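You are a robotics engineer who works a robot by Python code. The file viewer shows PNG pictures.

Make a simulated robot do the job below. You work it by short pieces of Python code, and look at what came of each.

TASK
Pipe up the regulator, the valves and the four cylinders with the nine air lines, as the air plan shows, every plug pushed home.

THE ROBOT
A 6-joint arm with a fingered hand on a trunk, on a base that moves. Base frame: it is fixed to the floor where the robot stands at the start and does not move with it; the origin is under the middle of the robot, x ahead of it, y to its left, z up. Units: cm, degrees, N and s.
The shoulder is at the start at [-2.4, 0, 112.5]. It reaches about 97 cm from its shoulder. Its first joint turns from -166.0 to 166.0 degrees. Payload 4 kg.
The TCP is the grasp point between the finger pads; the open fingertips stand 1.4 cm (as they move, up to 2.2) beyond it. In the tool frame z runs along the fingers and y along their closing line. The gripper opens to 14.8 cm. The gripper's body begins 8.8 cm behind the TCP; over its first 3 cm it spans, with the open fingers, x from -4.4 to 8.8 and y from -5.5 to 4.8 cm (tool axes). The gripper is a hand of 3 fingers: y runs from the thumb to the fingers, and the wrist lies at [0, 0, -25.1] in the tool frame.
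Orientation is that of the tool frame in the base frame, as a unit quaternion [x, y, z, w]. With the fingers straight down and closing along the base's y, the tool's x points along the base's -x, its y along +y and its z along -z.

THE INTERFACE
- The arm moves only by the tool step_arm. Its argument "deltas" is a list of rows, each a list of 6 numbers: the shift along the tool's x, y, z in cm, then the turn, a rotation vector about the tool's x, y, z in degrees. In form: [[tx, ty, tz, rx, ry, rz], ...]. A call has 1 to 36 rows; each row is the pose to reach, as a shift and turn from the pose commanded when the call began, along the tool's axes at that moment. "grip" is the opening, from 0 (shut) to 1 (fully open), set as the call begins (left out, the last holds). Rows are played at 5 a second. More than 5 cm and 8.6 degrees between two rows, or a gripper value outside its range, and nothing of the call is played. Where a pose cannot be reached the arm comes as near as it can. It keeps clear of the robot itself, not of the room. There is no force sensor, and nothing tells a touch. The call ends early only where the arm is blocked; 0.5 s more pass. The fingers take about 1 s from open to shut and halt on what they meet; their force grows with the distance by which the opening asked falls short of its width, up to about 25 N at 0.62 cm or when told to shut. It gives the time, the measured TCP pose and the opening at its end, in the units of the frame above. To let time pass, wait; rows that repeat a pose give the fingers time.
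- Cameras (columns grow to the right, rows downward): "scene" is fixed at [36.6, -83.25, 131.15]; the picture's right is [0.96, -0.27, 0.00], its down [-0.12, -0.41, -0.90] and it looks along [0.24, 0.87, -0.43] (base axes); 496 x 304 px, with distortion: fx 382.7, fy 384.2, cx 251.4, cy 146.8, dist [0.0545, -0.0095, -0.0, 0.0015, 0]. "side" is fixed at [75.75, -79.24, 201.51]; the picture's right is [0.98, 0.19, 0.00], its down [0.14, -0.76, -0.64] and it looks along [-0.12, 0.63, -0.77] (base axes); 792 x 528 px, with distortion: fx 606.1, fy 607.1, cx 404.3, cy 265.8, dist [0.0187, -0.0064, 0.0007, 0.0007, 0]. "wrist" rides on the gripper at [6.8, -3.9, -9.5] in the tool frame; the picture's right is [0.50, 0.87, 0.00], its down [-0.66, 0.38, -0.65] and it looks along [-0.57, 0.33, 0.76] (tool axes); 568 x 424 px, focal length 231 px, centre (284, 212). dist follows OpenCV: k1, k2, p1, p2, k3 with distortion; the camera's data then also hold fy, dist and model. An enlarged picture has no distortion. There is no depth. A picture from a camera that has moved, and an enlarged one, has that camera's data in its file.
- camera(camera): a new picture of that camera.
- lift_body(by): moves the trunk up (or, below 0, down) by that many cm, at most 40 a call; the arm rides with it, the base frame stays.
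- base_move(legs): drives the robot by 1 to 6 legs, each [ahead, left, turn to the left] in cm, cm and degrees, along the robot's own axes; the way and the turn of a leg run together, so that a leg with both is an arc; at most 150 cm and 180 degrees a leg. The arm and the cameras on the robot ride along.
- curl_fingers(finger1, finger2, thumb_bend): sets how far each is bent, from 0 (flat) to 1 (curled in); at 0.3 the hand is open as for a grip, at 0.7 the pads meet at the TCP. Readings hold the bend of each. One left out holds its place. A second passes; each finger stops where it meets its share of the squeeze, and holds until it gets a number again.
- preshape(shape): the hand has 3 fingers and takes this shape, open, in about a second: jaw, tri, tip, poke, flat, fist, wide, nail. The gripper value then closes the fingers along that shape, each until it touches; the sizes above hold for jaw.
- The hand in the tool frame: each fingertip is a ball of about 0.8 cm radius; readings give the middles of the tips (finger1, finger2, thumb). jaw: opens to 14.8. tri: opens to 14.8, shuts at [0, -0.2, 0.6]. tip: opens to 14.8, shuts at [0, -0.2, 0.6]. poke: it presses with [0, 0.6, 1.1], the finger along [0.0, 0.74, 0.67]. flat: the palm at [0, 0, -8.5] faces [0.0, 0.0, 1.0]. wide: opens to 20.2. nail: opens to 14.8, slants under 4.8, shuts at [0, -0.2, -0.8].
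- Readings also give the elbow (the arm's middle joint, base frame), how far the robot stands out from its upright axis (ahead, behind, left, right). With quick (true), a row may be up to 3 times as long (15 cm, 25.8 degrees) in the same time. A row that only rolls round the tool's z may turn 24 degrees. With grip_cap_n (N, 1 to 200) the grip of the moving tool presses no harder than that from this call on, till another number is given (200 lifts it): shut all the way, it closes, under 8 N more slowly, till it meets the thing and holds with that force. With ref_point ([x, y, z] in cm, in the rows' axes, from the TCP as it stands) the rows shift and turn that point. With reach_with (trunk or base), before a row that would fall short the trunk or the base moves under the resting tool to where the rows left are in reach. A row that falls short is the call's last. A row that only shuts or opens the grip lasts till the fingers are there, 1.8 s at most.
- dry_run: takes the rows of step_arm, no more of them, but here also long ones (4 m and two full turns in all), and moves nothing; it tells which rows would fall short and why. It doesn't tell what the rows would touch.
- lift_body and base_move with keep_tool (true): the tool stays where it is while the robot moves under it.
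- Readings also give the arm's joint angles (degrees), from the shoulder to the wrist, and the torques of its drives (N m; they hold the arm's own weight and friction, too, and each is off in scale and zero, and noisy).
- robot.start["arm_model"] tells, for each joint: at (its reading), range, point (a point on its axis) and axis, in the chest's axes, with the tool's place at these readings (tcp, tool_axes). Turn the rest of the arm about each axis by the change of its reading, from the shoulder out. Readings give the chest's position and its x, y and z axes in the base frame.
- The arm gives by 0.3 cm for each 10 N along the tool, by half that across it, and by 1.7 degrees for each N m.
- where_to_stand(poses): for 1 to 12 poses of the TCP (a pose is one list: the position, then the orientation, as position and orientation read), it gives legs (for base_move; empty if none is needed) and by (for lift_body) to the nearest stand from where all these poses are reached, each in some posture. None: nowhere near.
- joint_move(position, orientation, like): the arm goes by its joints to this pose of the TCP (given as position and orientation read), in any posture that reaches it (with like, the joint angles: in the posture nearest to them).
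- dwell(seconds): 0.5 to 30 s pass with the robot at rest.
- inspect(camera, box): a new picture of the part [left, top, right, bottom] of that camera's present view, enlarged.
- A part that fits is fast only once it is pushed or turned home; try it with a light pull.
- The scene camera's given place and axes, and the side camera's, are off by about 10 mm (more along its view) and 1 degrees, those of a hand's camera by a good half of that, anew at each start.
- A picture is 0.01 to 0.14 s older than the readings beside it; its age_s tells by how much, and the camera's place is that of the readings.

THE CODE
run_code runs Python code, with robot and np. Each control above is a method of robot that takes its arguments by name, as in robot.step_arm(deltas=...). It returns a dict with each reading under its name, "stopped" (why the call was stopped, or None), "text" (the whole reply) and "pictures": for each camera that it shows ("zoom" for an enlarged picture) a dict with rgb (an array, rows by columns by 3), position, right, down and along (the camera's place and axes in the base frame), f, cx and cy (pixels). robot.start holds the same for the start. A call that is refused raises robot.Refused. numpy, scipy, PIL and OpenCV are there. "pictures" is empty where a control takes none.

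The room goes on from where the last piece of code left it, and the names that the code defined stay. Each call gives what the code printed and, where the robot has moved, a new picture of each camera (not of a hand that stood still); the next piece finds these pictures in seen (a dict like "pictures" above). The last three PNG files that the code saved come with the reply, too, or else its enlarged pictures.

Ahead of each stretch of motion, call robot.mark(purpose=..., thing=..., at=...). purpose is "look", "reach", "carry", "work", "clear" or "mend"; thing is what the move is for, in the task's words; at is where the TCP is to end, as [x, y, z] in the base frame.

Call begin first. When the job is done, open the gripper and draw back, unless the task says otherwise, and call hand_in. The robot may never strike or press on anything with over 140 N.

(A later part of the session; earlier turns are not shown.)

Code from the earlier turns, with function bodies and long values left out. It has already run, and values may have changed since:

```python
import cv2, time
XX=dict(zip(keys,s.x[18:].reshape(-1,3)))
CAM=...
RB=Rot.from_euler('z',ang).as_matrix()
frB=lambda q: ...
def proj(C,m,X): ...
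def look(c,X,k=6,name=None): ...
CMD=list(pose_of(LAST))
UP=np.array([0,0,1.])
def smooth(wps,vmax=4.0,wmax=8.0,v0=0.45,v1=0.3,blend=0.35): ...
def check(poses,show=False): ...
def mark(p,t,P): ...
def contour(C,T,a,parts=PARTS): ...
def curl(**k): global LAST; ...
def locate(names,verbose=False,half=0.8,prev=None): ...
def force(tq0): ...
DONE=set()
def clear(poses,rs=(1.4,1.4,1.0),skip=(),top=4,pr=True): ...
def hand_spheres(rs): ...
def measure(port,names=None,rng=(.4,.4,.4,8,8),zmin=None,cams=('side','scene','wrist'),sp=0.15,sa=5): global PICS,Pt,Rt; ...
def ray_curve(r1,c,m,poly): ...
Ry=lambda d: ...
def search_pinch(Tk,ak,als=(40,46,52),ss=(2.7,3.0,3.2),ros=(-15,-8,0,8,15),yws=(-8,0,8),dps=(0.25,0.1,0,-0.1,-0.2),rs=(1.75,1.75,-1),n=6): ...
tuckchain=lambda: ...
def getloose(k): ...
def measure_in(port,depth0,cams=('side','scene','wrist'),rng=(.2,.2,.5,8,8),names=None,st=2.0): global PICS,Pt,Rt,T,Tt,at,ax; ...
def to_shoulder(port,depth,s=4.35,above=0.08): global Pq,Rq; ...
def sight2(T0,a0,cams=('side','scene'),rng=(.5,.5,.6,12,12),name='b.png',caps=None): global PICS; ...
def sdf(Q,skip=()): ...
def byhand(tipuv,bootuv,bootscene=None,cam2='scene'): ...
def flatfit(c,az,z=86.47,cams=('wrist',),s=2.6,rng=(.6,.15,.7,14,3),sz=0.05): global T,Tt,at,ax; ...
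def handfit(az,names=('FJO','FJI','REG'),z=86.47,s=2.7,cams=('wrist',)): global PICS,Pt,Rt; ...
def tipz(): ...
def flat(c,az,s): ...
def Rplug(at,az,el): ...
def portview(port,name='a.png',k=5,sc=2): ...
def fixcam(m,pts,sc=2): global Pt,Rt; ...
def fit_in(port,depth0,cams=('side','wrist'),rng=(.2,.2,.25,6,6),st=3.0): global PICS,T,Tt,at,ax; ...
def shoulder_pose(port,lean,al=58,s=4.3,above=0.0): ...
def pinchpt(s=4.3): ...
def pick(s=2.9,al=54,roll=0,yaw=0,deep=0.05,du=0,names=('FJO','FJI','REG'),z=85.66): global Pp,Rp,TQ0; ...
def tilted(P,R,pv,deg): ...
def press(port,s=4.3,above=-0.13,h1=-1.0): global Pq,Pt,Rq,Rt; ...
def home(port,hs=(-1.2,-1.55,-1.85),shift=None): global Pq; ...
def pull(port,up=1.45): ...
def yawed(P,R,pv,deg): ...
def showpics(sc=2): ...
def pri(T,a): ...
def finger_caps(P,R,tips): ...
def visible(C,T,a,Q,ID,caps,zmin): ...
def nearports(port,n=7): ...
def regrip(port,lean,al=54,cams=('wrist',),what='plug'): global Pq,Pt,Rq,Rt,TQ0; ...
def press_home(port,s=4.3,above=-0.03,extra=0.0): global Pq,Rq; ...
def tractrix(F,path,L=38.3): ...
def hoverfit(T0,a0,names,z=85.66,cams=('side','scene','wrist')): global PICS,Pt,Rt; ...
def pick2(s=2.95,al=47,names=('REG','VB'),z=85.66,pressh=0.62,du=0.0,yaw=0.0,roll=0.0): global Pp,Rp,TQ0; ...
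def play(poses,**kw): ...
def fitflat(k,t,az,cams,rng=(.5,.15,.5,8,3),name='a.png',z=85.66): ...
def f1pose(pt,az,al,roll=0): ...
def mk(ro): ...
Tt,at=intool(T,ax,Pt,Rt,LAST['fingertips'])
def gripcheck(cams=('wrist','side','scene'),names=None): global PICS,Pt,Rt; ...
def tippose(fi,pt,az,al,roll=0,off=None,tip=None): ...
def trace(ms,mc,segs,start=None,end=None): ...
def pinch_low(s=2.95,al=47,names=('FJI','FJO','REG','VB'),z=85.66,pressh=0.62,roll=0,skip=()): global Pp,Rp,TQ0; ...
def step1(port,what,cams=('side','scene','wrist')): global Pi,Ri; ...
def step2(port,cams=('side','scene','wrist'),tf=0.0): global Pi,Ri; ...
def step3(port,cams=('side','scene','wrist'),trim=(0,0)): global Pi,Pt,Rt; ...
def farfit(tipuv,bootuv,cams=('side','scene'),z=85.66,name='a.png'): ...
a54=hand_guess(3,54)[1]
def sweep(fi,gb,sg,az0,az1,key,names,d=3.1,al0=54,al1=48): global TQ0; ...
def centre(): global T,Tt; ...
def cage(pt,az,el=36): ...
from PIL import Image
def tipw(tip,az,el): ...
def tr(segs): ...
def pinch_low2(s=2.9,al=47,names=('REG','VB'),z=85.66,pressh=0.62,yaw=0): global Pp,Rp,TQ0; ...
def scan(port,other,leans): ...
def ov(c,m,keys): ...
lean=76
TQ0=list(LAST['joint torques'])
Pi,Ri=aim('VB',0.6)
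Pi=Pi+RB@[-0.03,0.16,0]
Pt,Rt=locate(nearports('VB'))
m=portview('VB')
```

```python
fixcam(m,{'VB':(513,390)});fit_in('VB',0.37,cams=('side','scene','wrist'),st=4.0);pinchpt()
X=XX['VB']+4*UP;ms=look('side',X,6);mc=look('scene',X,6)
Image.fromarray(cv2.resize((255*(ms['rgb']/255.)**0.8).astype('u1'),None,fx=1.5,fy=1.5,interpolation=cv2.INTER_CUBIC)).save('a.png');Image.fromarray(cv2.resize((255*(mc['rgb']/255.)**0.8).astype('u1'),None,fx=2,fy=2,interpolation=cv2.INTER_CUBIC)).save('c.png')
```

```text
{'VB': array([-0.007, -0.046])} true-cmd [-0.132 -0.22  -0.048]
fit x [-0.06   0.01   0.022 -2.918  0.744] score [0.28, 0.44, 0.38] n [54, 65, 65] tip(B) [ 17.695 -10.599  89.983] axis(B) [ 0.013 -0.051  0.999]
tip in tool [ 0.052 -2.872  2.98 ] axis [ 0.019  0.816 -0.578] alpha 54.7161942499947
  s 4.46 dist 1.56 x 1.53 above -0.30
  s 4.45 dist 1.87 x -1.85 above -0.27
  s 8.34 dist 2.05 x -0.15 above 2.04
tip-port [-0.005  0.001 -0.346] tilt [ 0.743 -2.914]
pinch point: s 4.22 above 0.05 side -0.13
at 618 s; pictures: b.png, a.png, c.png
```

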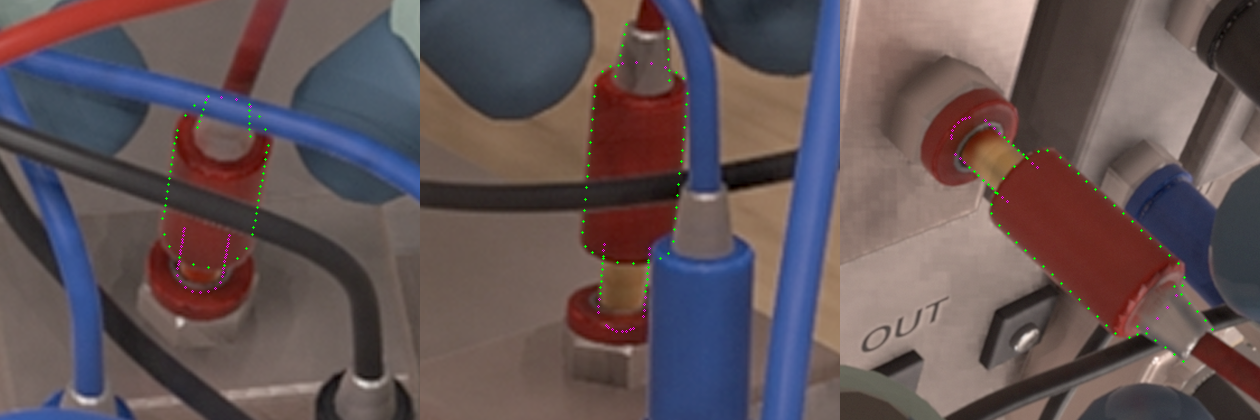

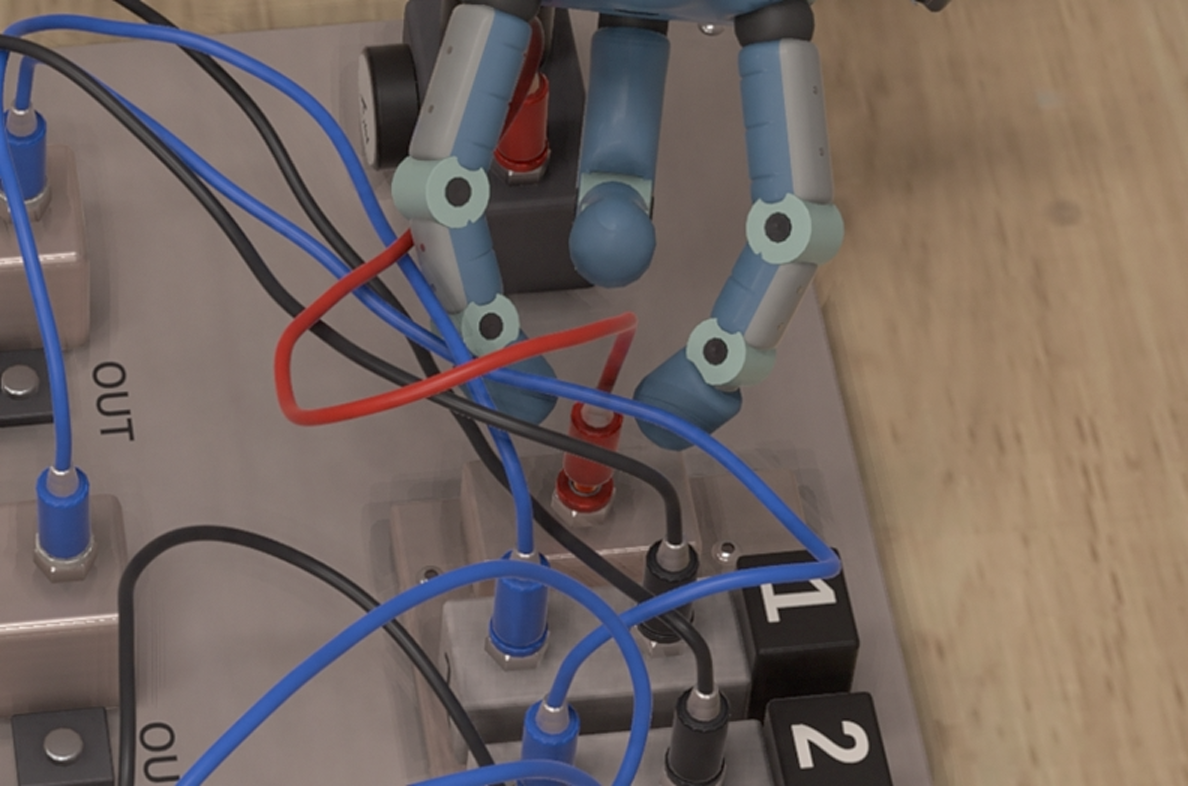

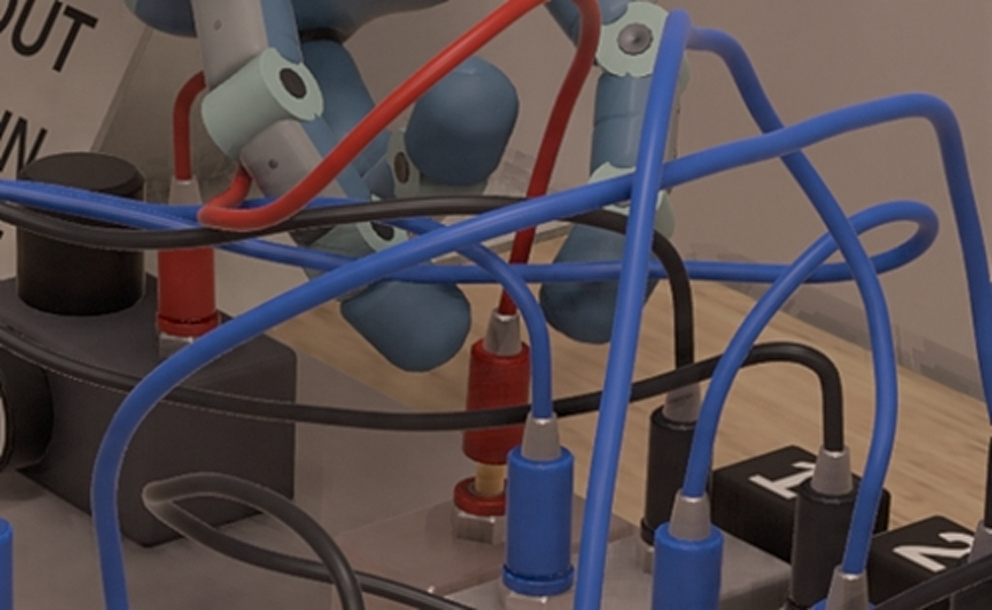

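```python
press_home('VB',s=4.25,above=-0.16)
```

```text
t 618.4 stopped None TCP(B) [ 17.909 -10.072  94.05 ] err [-0.109 -0.033 -0.1  ] [-0.04   0.246  0.061] gap 3.23
  tips [[1.67, 0.92, 0.66], [-1.71, 0.94, 0.61], [0.06, 2.76, -3.51]] q [-13.1, 49.1, 0.0, 76.0, -46.5, 82.3, 138.9] tq [0.08, -22.98, -0.19, -7.23, -0.62, 0.54, 0.08]
t 619.6 None bend [0.71, 0.71, 1.0] tips [[0.89, 0.24, 0.27], [-0.8, 0.19, 0.3], [-0.01, 2.72, -3.9]] err [-0.232 -0.058  0.06 ] tq [-0.15, -21.84, -0.11, -5.98, -0.2, -0.11, 0.16]
t 621.3 stopped None TCP(B) [17.776 -9.79  92.82 ] err [-0.208  0.098  0.694] [-0.188  0.287  0.062] gap 2.93
  tips [[0.91, 0.74, 0.41], [-0.81, 0.7, 0.28], [0.01, 2.72, -3.55]] q [-13.3, 50.7, 0.0, 75.5, -46.7, 81.9, 139.8] tq [0.49, -13.55, -0.45, -2.71, 1.67, -2.43, 0.08]
F [-0.029  1.482 19.923]
at 621 s; pictures: scene, wrist, side, a.png
```

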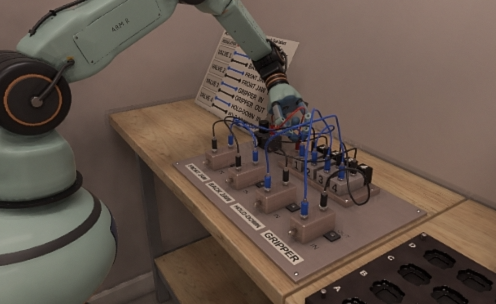

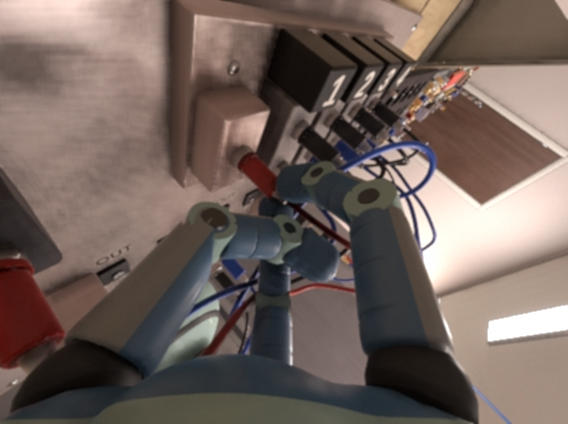

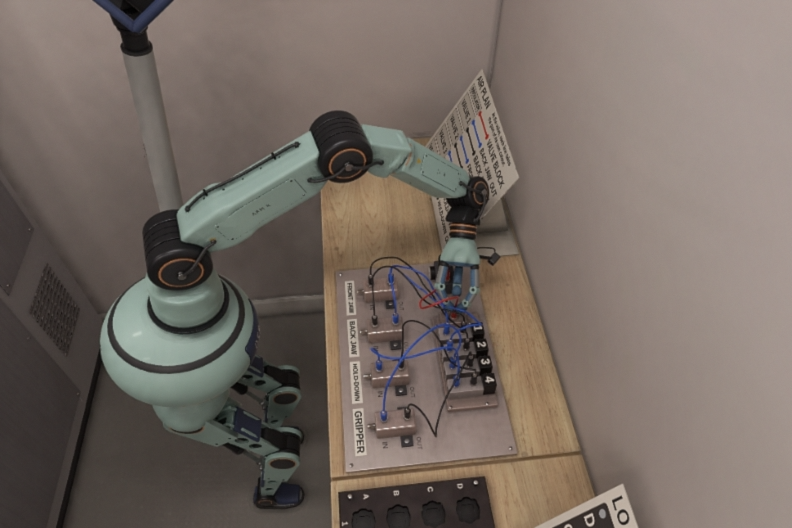

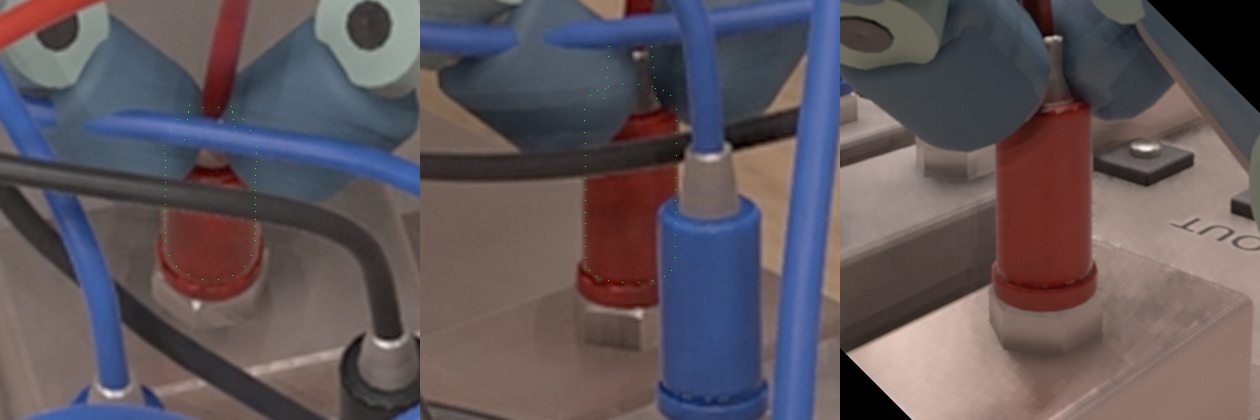

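```python
pull('VB',1.6)
X=XX['VB']+RB@[-1,3,5];ms=look('side',X,5);mc=look('scene',X,4)
Image.fromarray(cv2.resize((255*(ms['rgb']/255.)**0.8).astype('u1'),None,fx=1.5,fy=1.5,interpolation=cv2.INTER_CUBIC)).save('a.png');Image.fromarray(cv2.resize((255*(mc['rgb']/255.)**0.8).astype('u1'),None,fx=2,fy=2,interpolation=cv2.INTER_CUBIC)).save('c.png')
```

```text
t 623.0 stopped None TCP(B) [ 17.779 -10.189  93.53 ] err [-0.144 -0.058 -0.196] [0.001 0.393 0.114] gap 3.48
  tips [[0.8, -0.01, 0.16], [-0.72, -0.05, 0.22], [0.07, 2.71, -3.93]] q [-12.9, 49.4, 0.0, 76.3, -46.7, 81.8, 139.2] tq [-0.11, -26.06, -0.25, -8.15, -1.36, 0.9, 0.1]
F [-1.435 -0.067 -4.299]
at 623 s; pictures: scene, wrist, side, b.png, a.png, c.png
```

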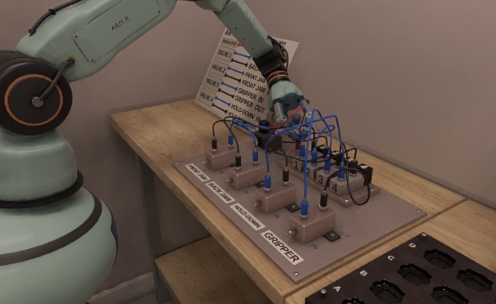

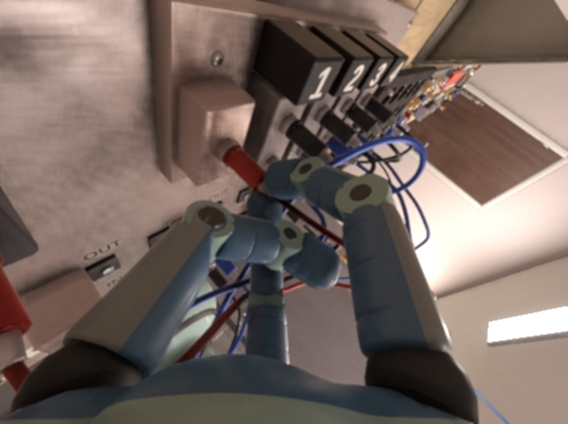

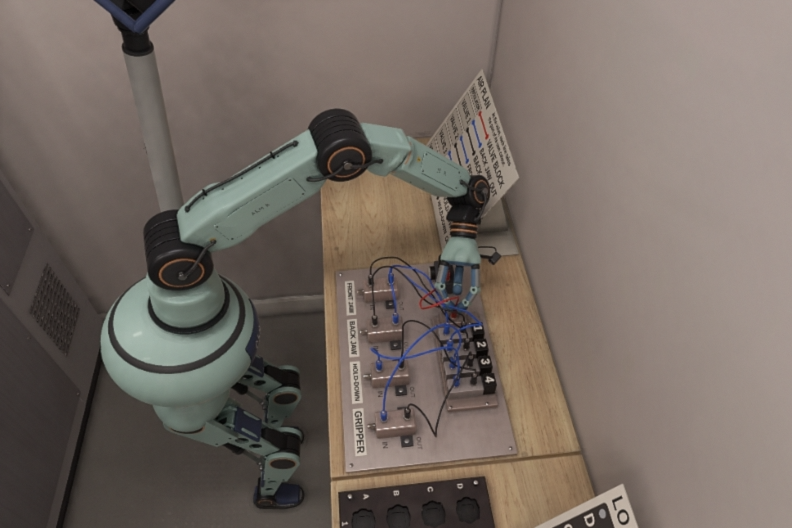

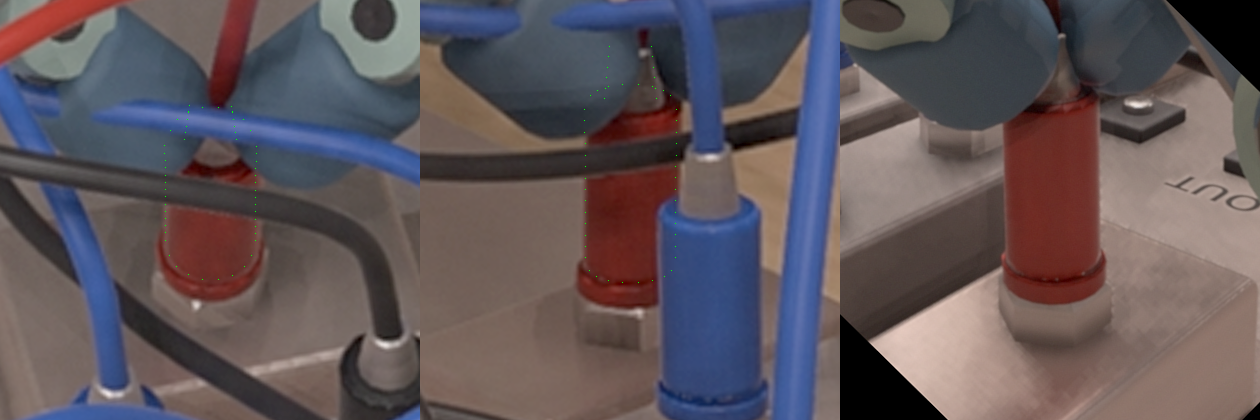

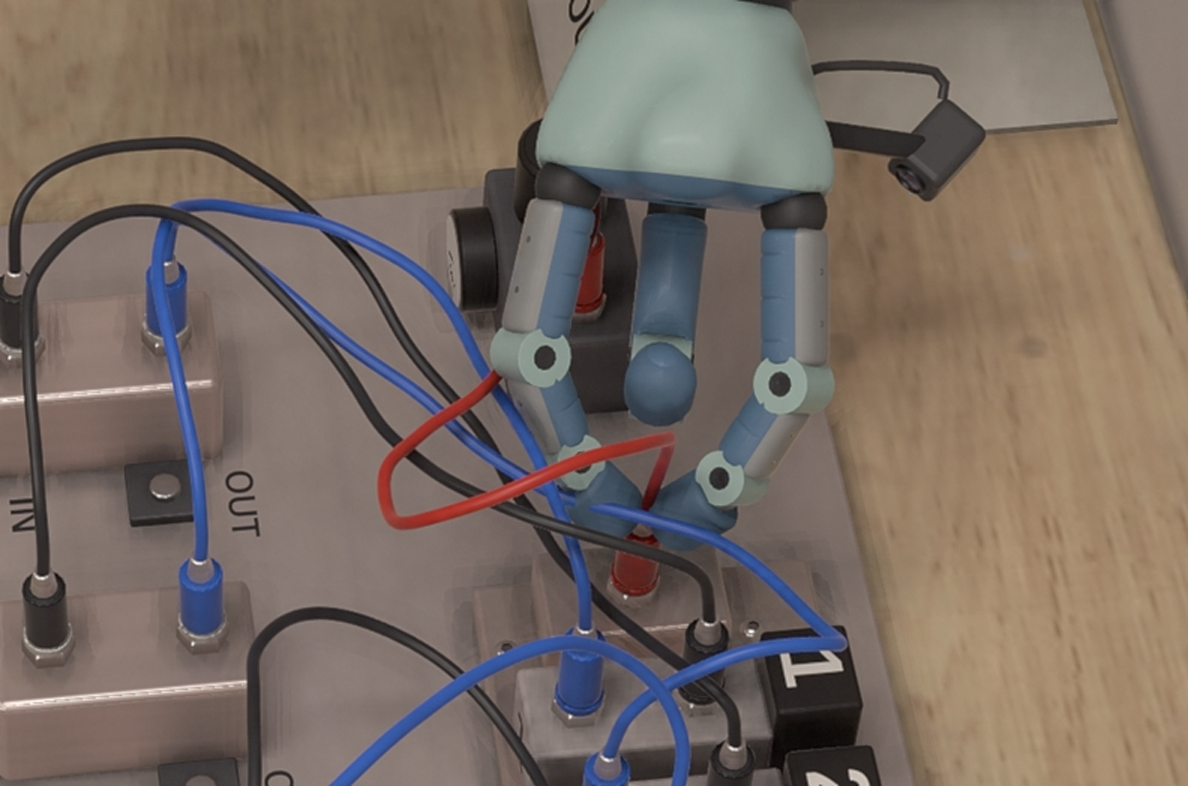

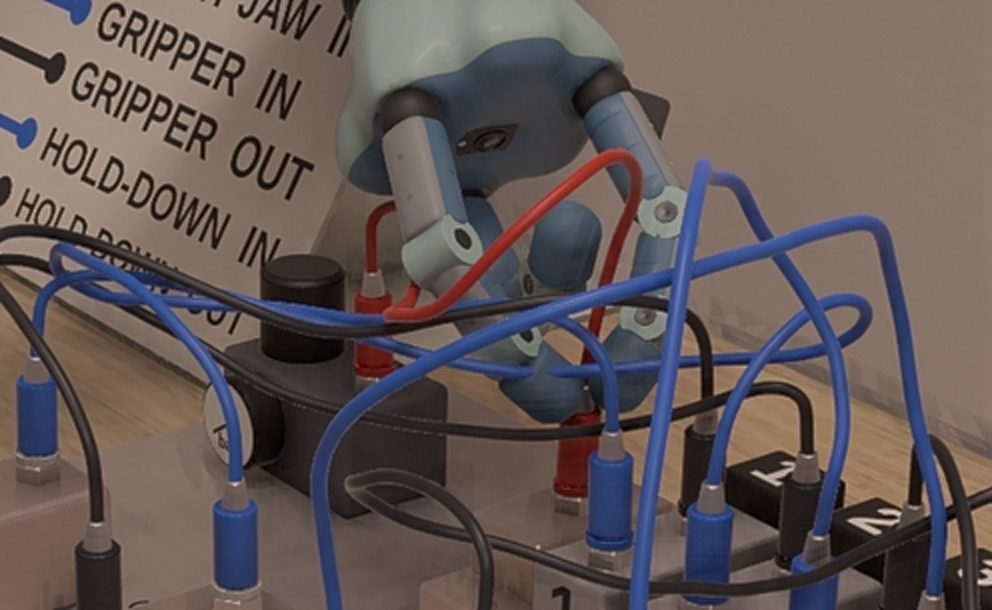

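```python
DONE.add('VB')
hw=RB@np.array([np.cos(np.radians(76)),np.sin(np.radians(76)),0])
W1=(CMD[0]+2.0*hw+1.3*UP+RB@[0.3,0,0],Rplug(a54,-104,82))
wps=[W1,(frB([22,-5.5,99.5]),Rplug(a54,-108,64)),(frB([23,-1,107]),Rplug(a54,-108,48)),(frB([19,5,114]),Rplug(a54,-95,38))]
ps=smooth(wps,vmax=3,wmax=7);ok=check(ps);o=clear(ps,(1.7,1.7,-1),top=8,skip=('line','plugVB'))
assert ok and o[0][1][0]>0.8
mark('clear','red line, second plug',frB([4,14,116]))
curl(finger1=0.652,finger2=0.652)
play(ps);print(force(TQ0))
X=frB([12,-10,97]);ms=look('side',X,3);mc=look('scene',X,2)
Image.fromarray(cv2.resize((255*(ms['rgb']/255.)**0.8).astype('u1'),None,fx=1.5,fy=1.5,interpolation=cv2.INTER_CUBIC)).save('a.png');Image.fromarray(cv2.resize((255*(mc['rgb']/255.)**0.8).astype('u1'),None,fx=2,fy=2,interpolation=cv2.INTER_CUBIC)).save('c.png')
```

```text
rows 12 ik err 0.00 min [-13.  24.   0.  64. -44.  78. 107.] max [ -9.  48.   0.  75.  -3.  81. 138.] end [-11.  24.   0.  71.  -3.  78. 107.]
clear: thp-plugREG 2.20 @0 | wrist-25-sign 3.16 @0 | f1dT-plugV1k 3.51 @0 | f2dT-portVB 3.64 @0 | f1dT-sol1 3.94 @0 | f2dT-plugV1b 4.32 @0 | f2dT-VBb 4.59 @0 | cam-wall 4.67 @6
t 624.7 None bend [0.65, 0.65, 0.99] tips [[1.45, 0.86, 0.55], [-1.65, 0.91, 0.68], [-0.08, 2.74, -3.52]] err [-0.134 -0.061 -0.036] tq [0.06, -23.34, -0.2, -6.92, -0.54, 0.5, 0.05]
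t 627.5 stopped None TCP(B) [ 18.822   5.074 113.89 ] err [-0.178  0.074 -0.11 ] [-0.168  0.128 -0.073] gap 3.17
  tips [[1.45, 0.86, 0.55], [-1.39, 0.87, 0.56], [-0.08, 2.74, -3.52]] q [-11.5, 23.4, 0.0, 71.8, -3.6, 78.2, 107.3] tq [0.58, -19.02, -0.51, -8.87, 0.0, -0.08, 0.08]
[-2.617 -2.44   0.654]
at 627 s; pictures: scene, wrist, side, a.png, c.png
```

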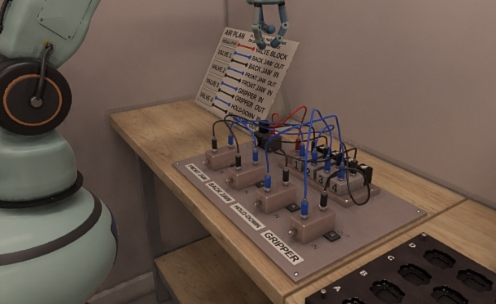

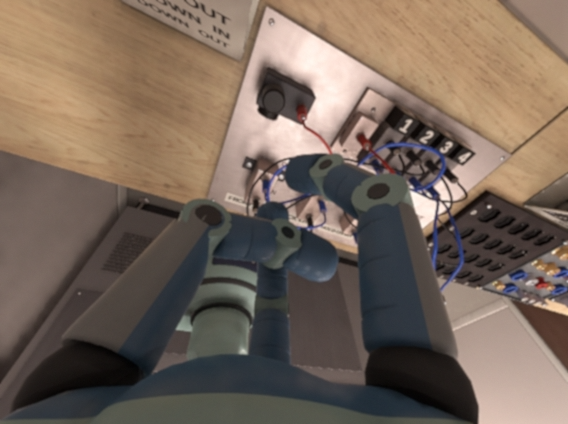

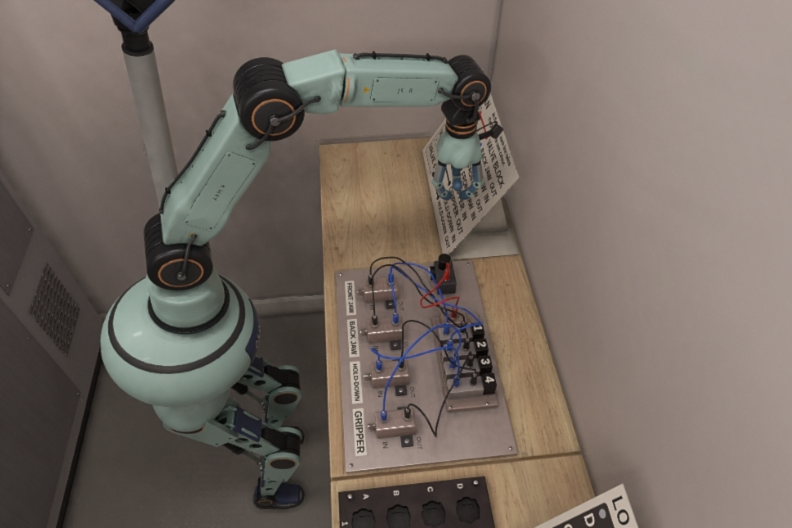

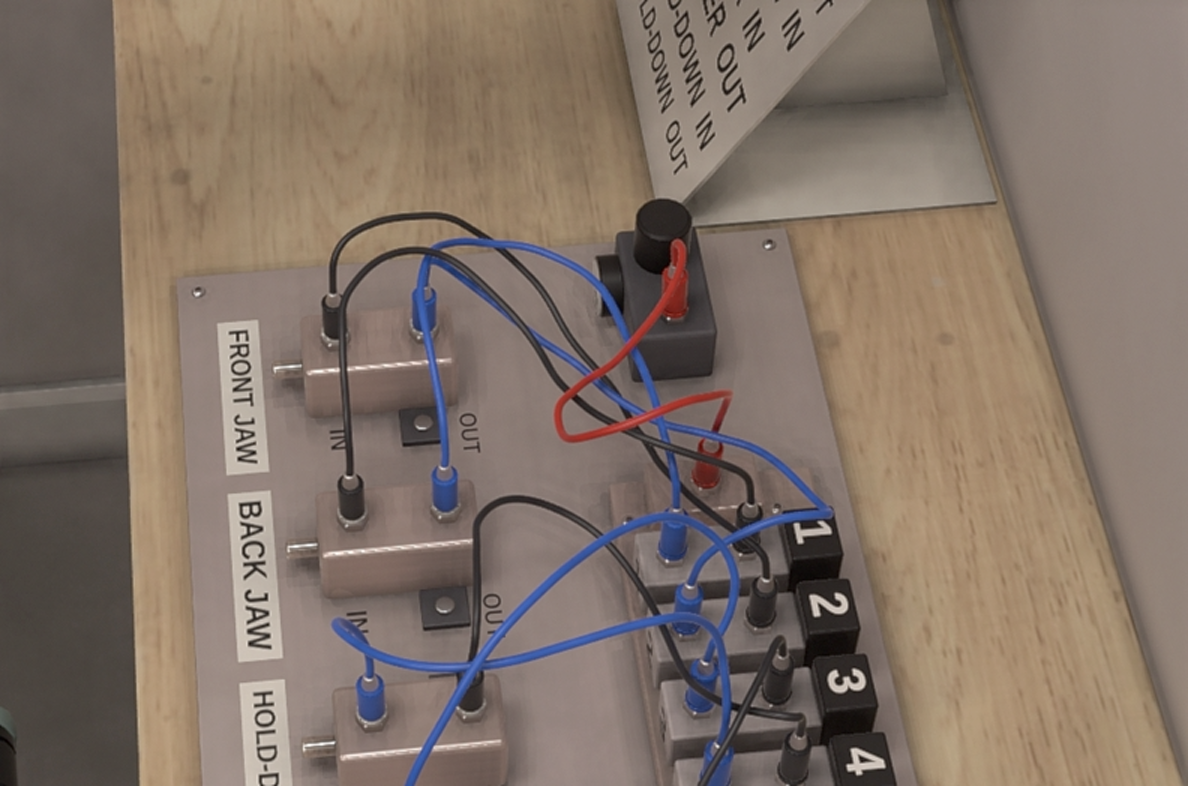

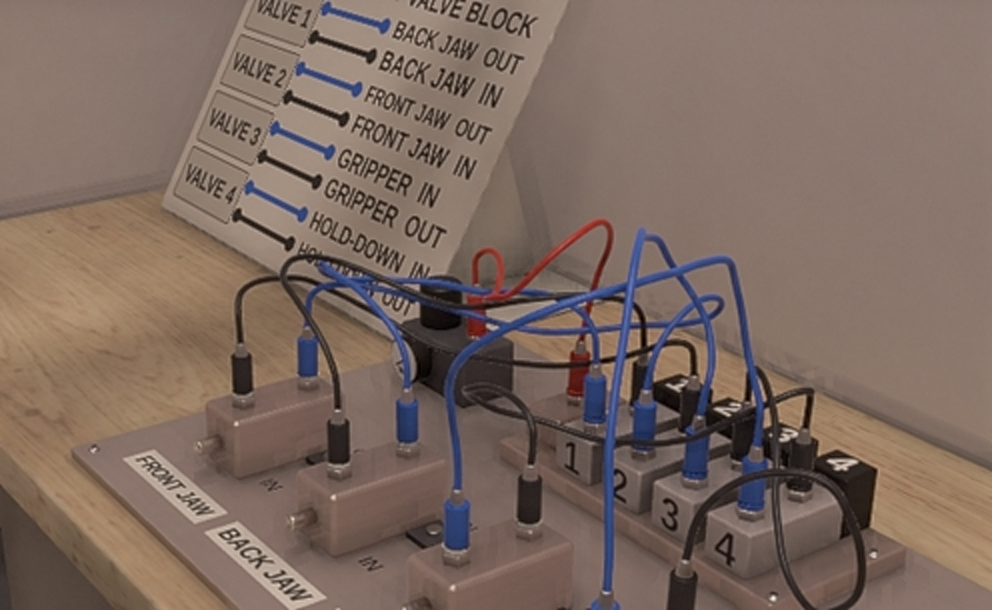

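```python
order=['REG','VB','V1b','V1k','V2b','V2k','V3b','V3k','V4b','V4k','BJO','BJI','FJO','FJI','GRI','GRO','HDI','HDO']
def tile(c,k,sz=250,half=2.3):
    X=XX[k]+1.1*UP;m=look(c,X,6);C=CAM[c]
    u0=proj(C,m,X[None])[0];pts=proj(C,m,np.array([X+UP,X]));
    d=np.linalg.norm(proj(C,m,np.array([X+RB@[1,0,0],X]))[0]-u0)
    h=int(half*d);x,y=int(round(u0[0])),int(round(u0[1]));im=np.pad(m['rgb'],((200,200),(200,200),(0,0)))[y+200-h:y+200+h,x+200-h:x+200+h]
    im=cv2.resize((255*(im/255.)**0.7).astype('u1'),(sz,sz),interpolation=cv2.INTER_CUBIC)
    for u in proj(C,m,contour(C,XX[k]-1.2*UP,UP)[0][32::3]):
        p=((u-[x-h,y-h])*sz/(2*h));cv2.circle(im,(int(p[0]),int(p[1])),1,(0,255,0),-1)
    cv2.putText(im,k,(4,18),cv2.FONT_HERSHEY_SIMPLEX,0.6,(255,255,0),2);return im
for c,n in (('side','a.png'),('scene','b.png')):
    tl=[tile(c,k) for k in order];Image.fromarray(np.vstack([np.hstack(tl[i:i+6]) for i in (0,6,12)])).save(n)
```

```text
at 627 s; pictures: a.png, b.png
```

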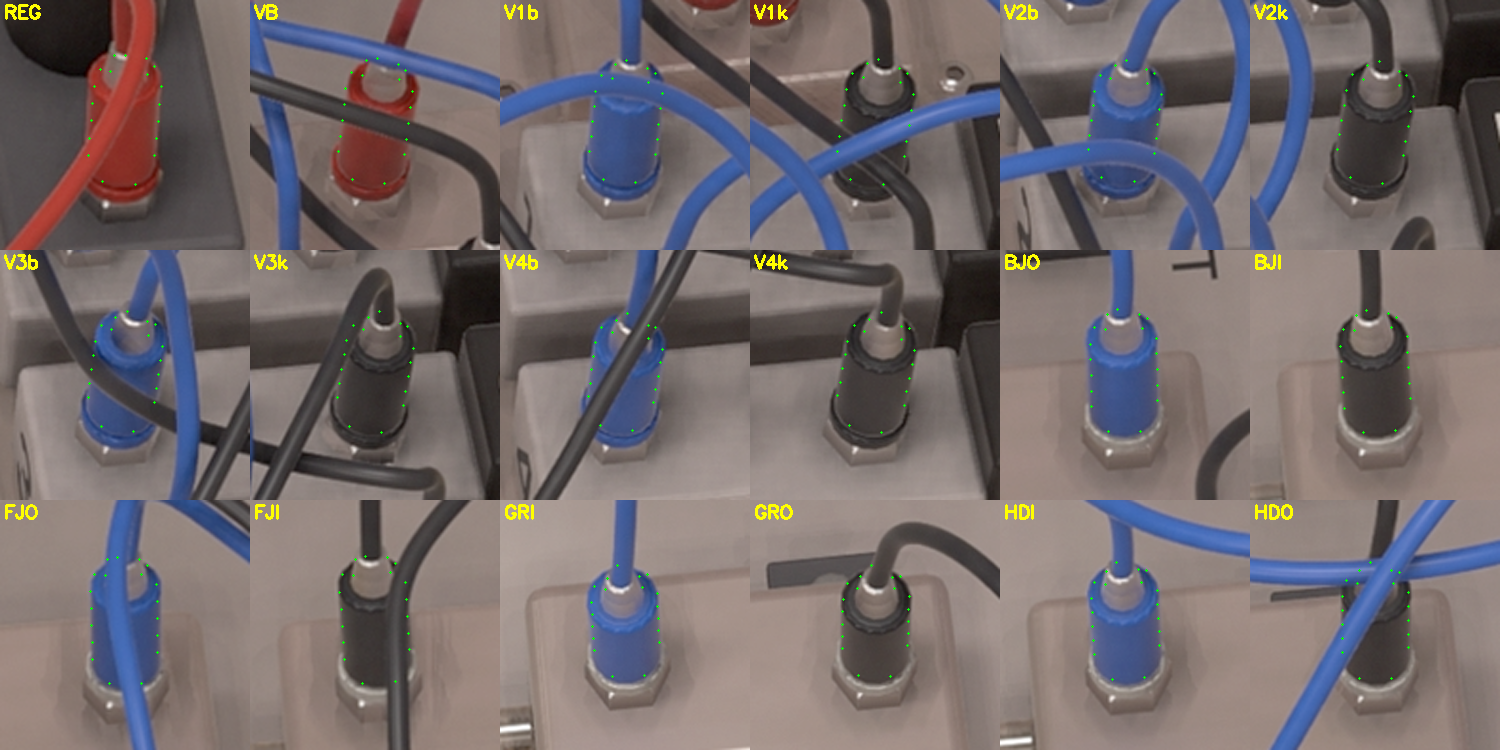

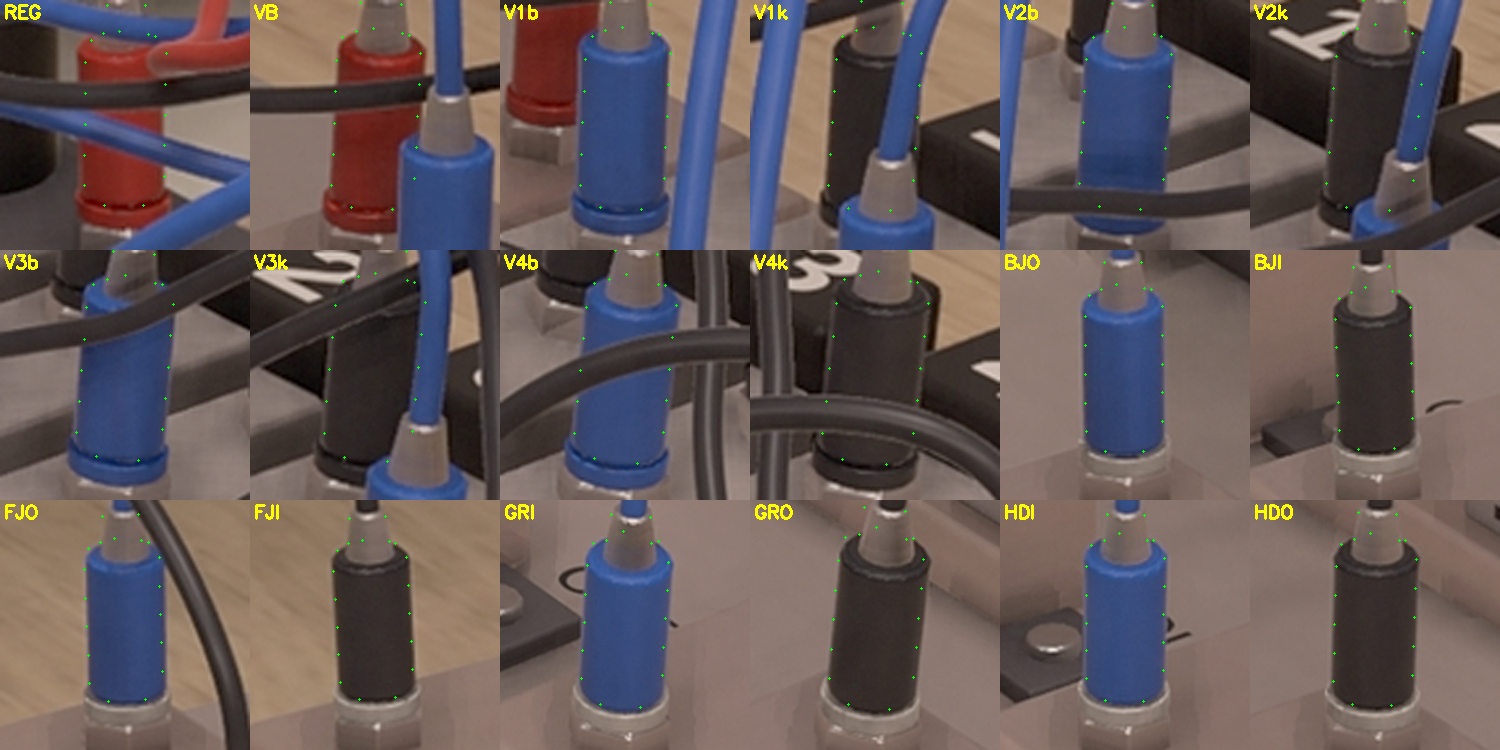

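```python
ps=smooth([(frB([4,14,116]),Rplug(a54,-85,36))])
ok=check(ps)
print(ok, len(ps))
assert ok
r=play(ps,grip=1)
try:
    print(r['text'] if isinstance(r,dict) else r)
except Exception as e:
    print(e)
```

```text
rows 7 ik err 0.00 min [-27.   5.   0.  75.  -4.  72. 108.] max [-13.  21.   0.  97.  -3.  77. 113.] end [-27.   5.   0.  97.  -4.  72. 113.]
True 7
t 629.2 stopped None TCP(B) [  3.786  13.932 115.83 ] err [-0.214 -0.068 -0.17 ] [-0.09   0.24   0.243] gap 14.8
  tips [[7.08, 4.07, 0.6], [-7.15, 4.0, 0.56], [0.04, -8.17, 0.56]] q [-26.8, 4.5, 0.0, 97.4, -3.4, 71.4, 112.6] tq [0.43, -12.82, -0.37, -8.72, -0.01, -0.1, 0.12]
time_s: 629.2
position: [51.95, 17.71, 115.83]
orientation: [0.981, 0.193, -0.002, 0.001]
finger_gap: 14.8
shape: jaw
bend: [0.3, 0.3, 0.3]
fingertips: [[7.08, 4.07, 0.6], [-7.15, 4.0, 0.56], [0.04, -8.17, 0.56]]
joint angles: [-26.8, 4.5, 0.0, 97.4, -3.4, 71.4, 112.6]
joint torques: [0.43, -12.82, -0.37, -8.72, -0.01, -0.1, 0.12]
elbow: [27.71, -6.2, 148.26]
joints allow a turn about the tool's z of: [60.0, -280.0]
trunk travel left (down, up): [-27.5, 4.2]
robot x, y, heading: [20.7, -11.18, 17.4]
stands out: [47.6, 27.8, 33.4, 26.0]
chest position: [15.53, -13.08, 112.88]
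chest axes: [[0.947, 0.2927, -0.1322], [-0.2953, 0.9554, -0.0001], [0.1263, 0.0391, 0.9912]]
at 629 s; pictures: scene, wrist, side
```

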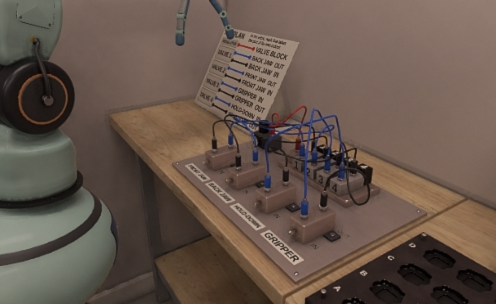

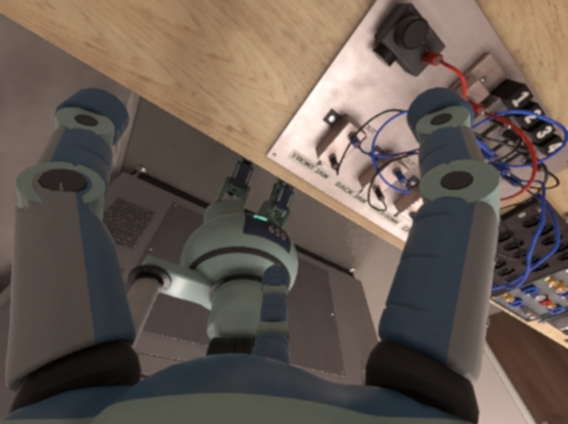

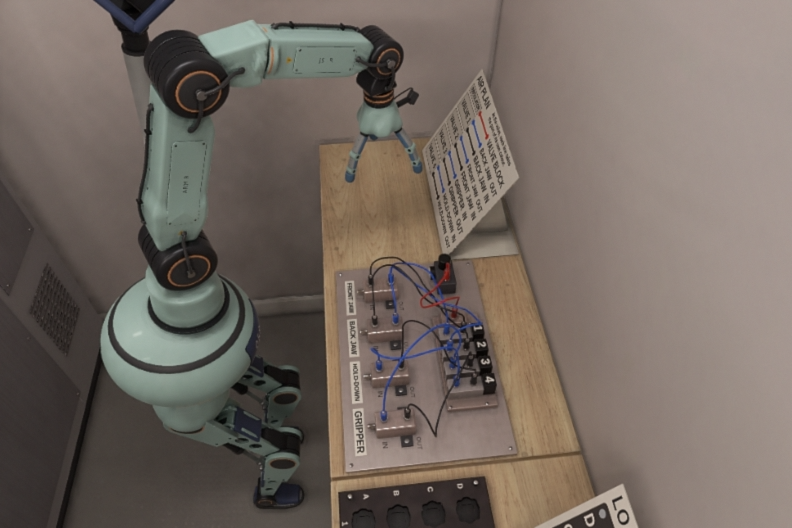

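```python
from PIL import Image
a=robot.inspect(camera='scene',box=[185,25,305,135])['pictures']['zoom']['rgb']
b=robot.inspect(camera='scene',box=[190,95,390,250])['pictures']['zoom']['rgb']
c=robot.inspect(camera='side',box=[335,245,535,455])['pictures']['zoom']['rgb']
for n,im in zip('abc',(a,b,c)):
    Image.fromarray(np.asarray(im).astype('uint8')).save(f'final_{n}.png')
```

```text
at 629 s; pictures: final_a.png, final_b.png, final_c.png
```

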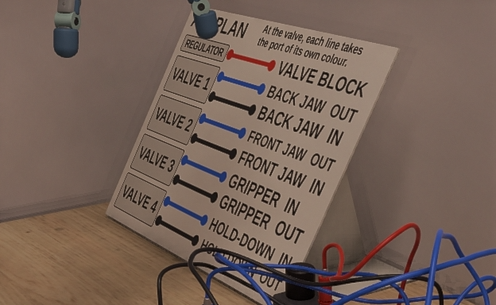

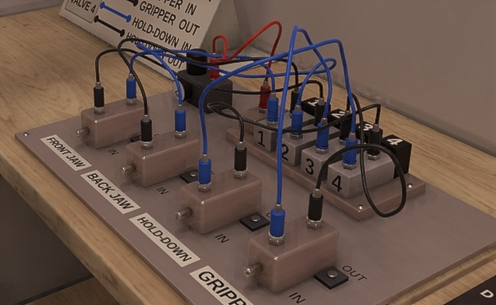

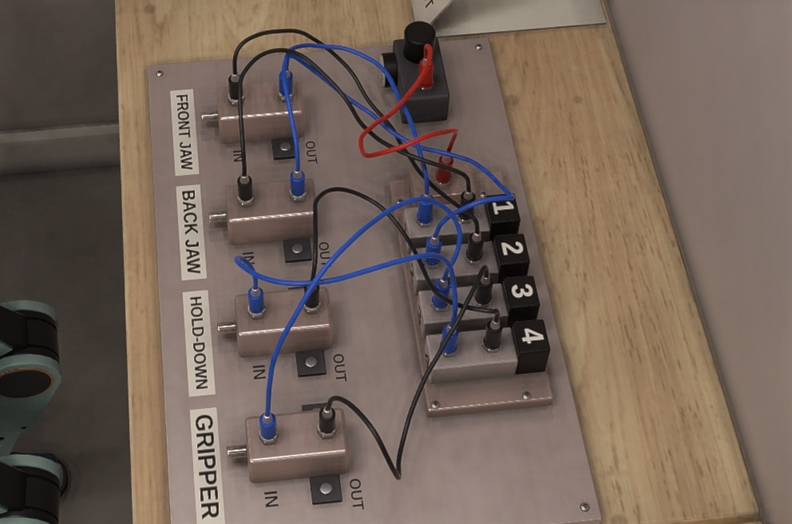

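Request:
hand_in()

```text
Handed in.
```

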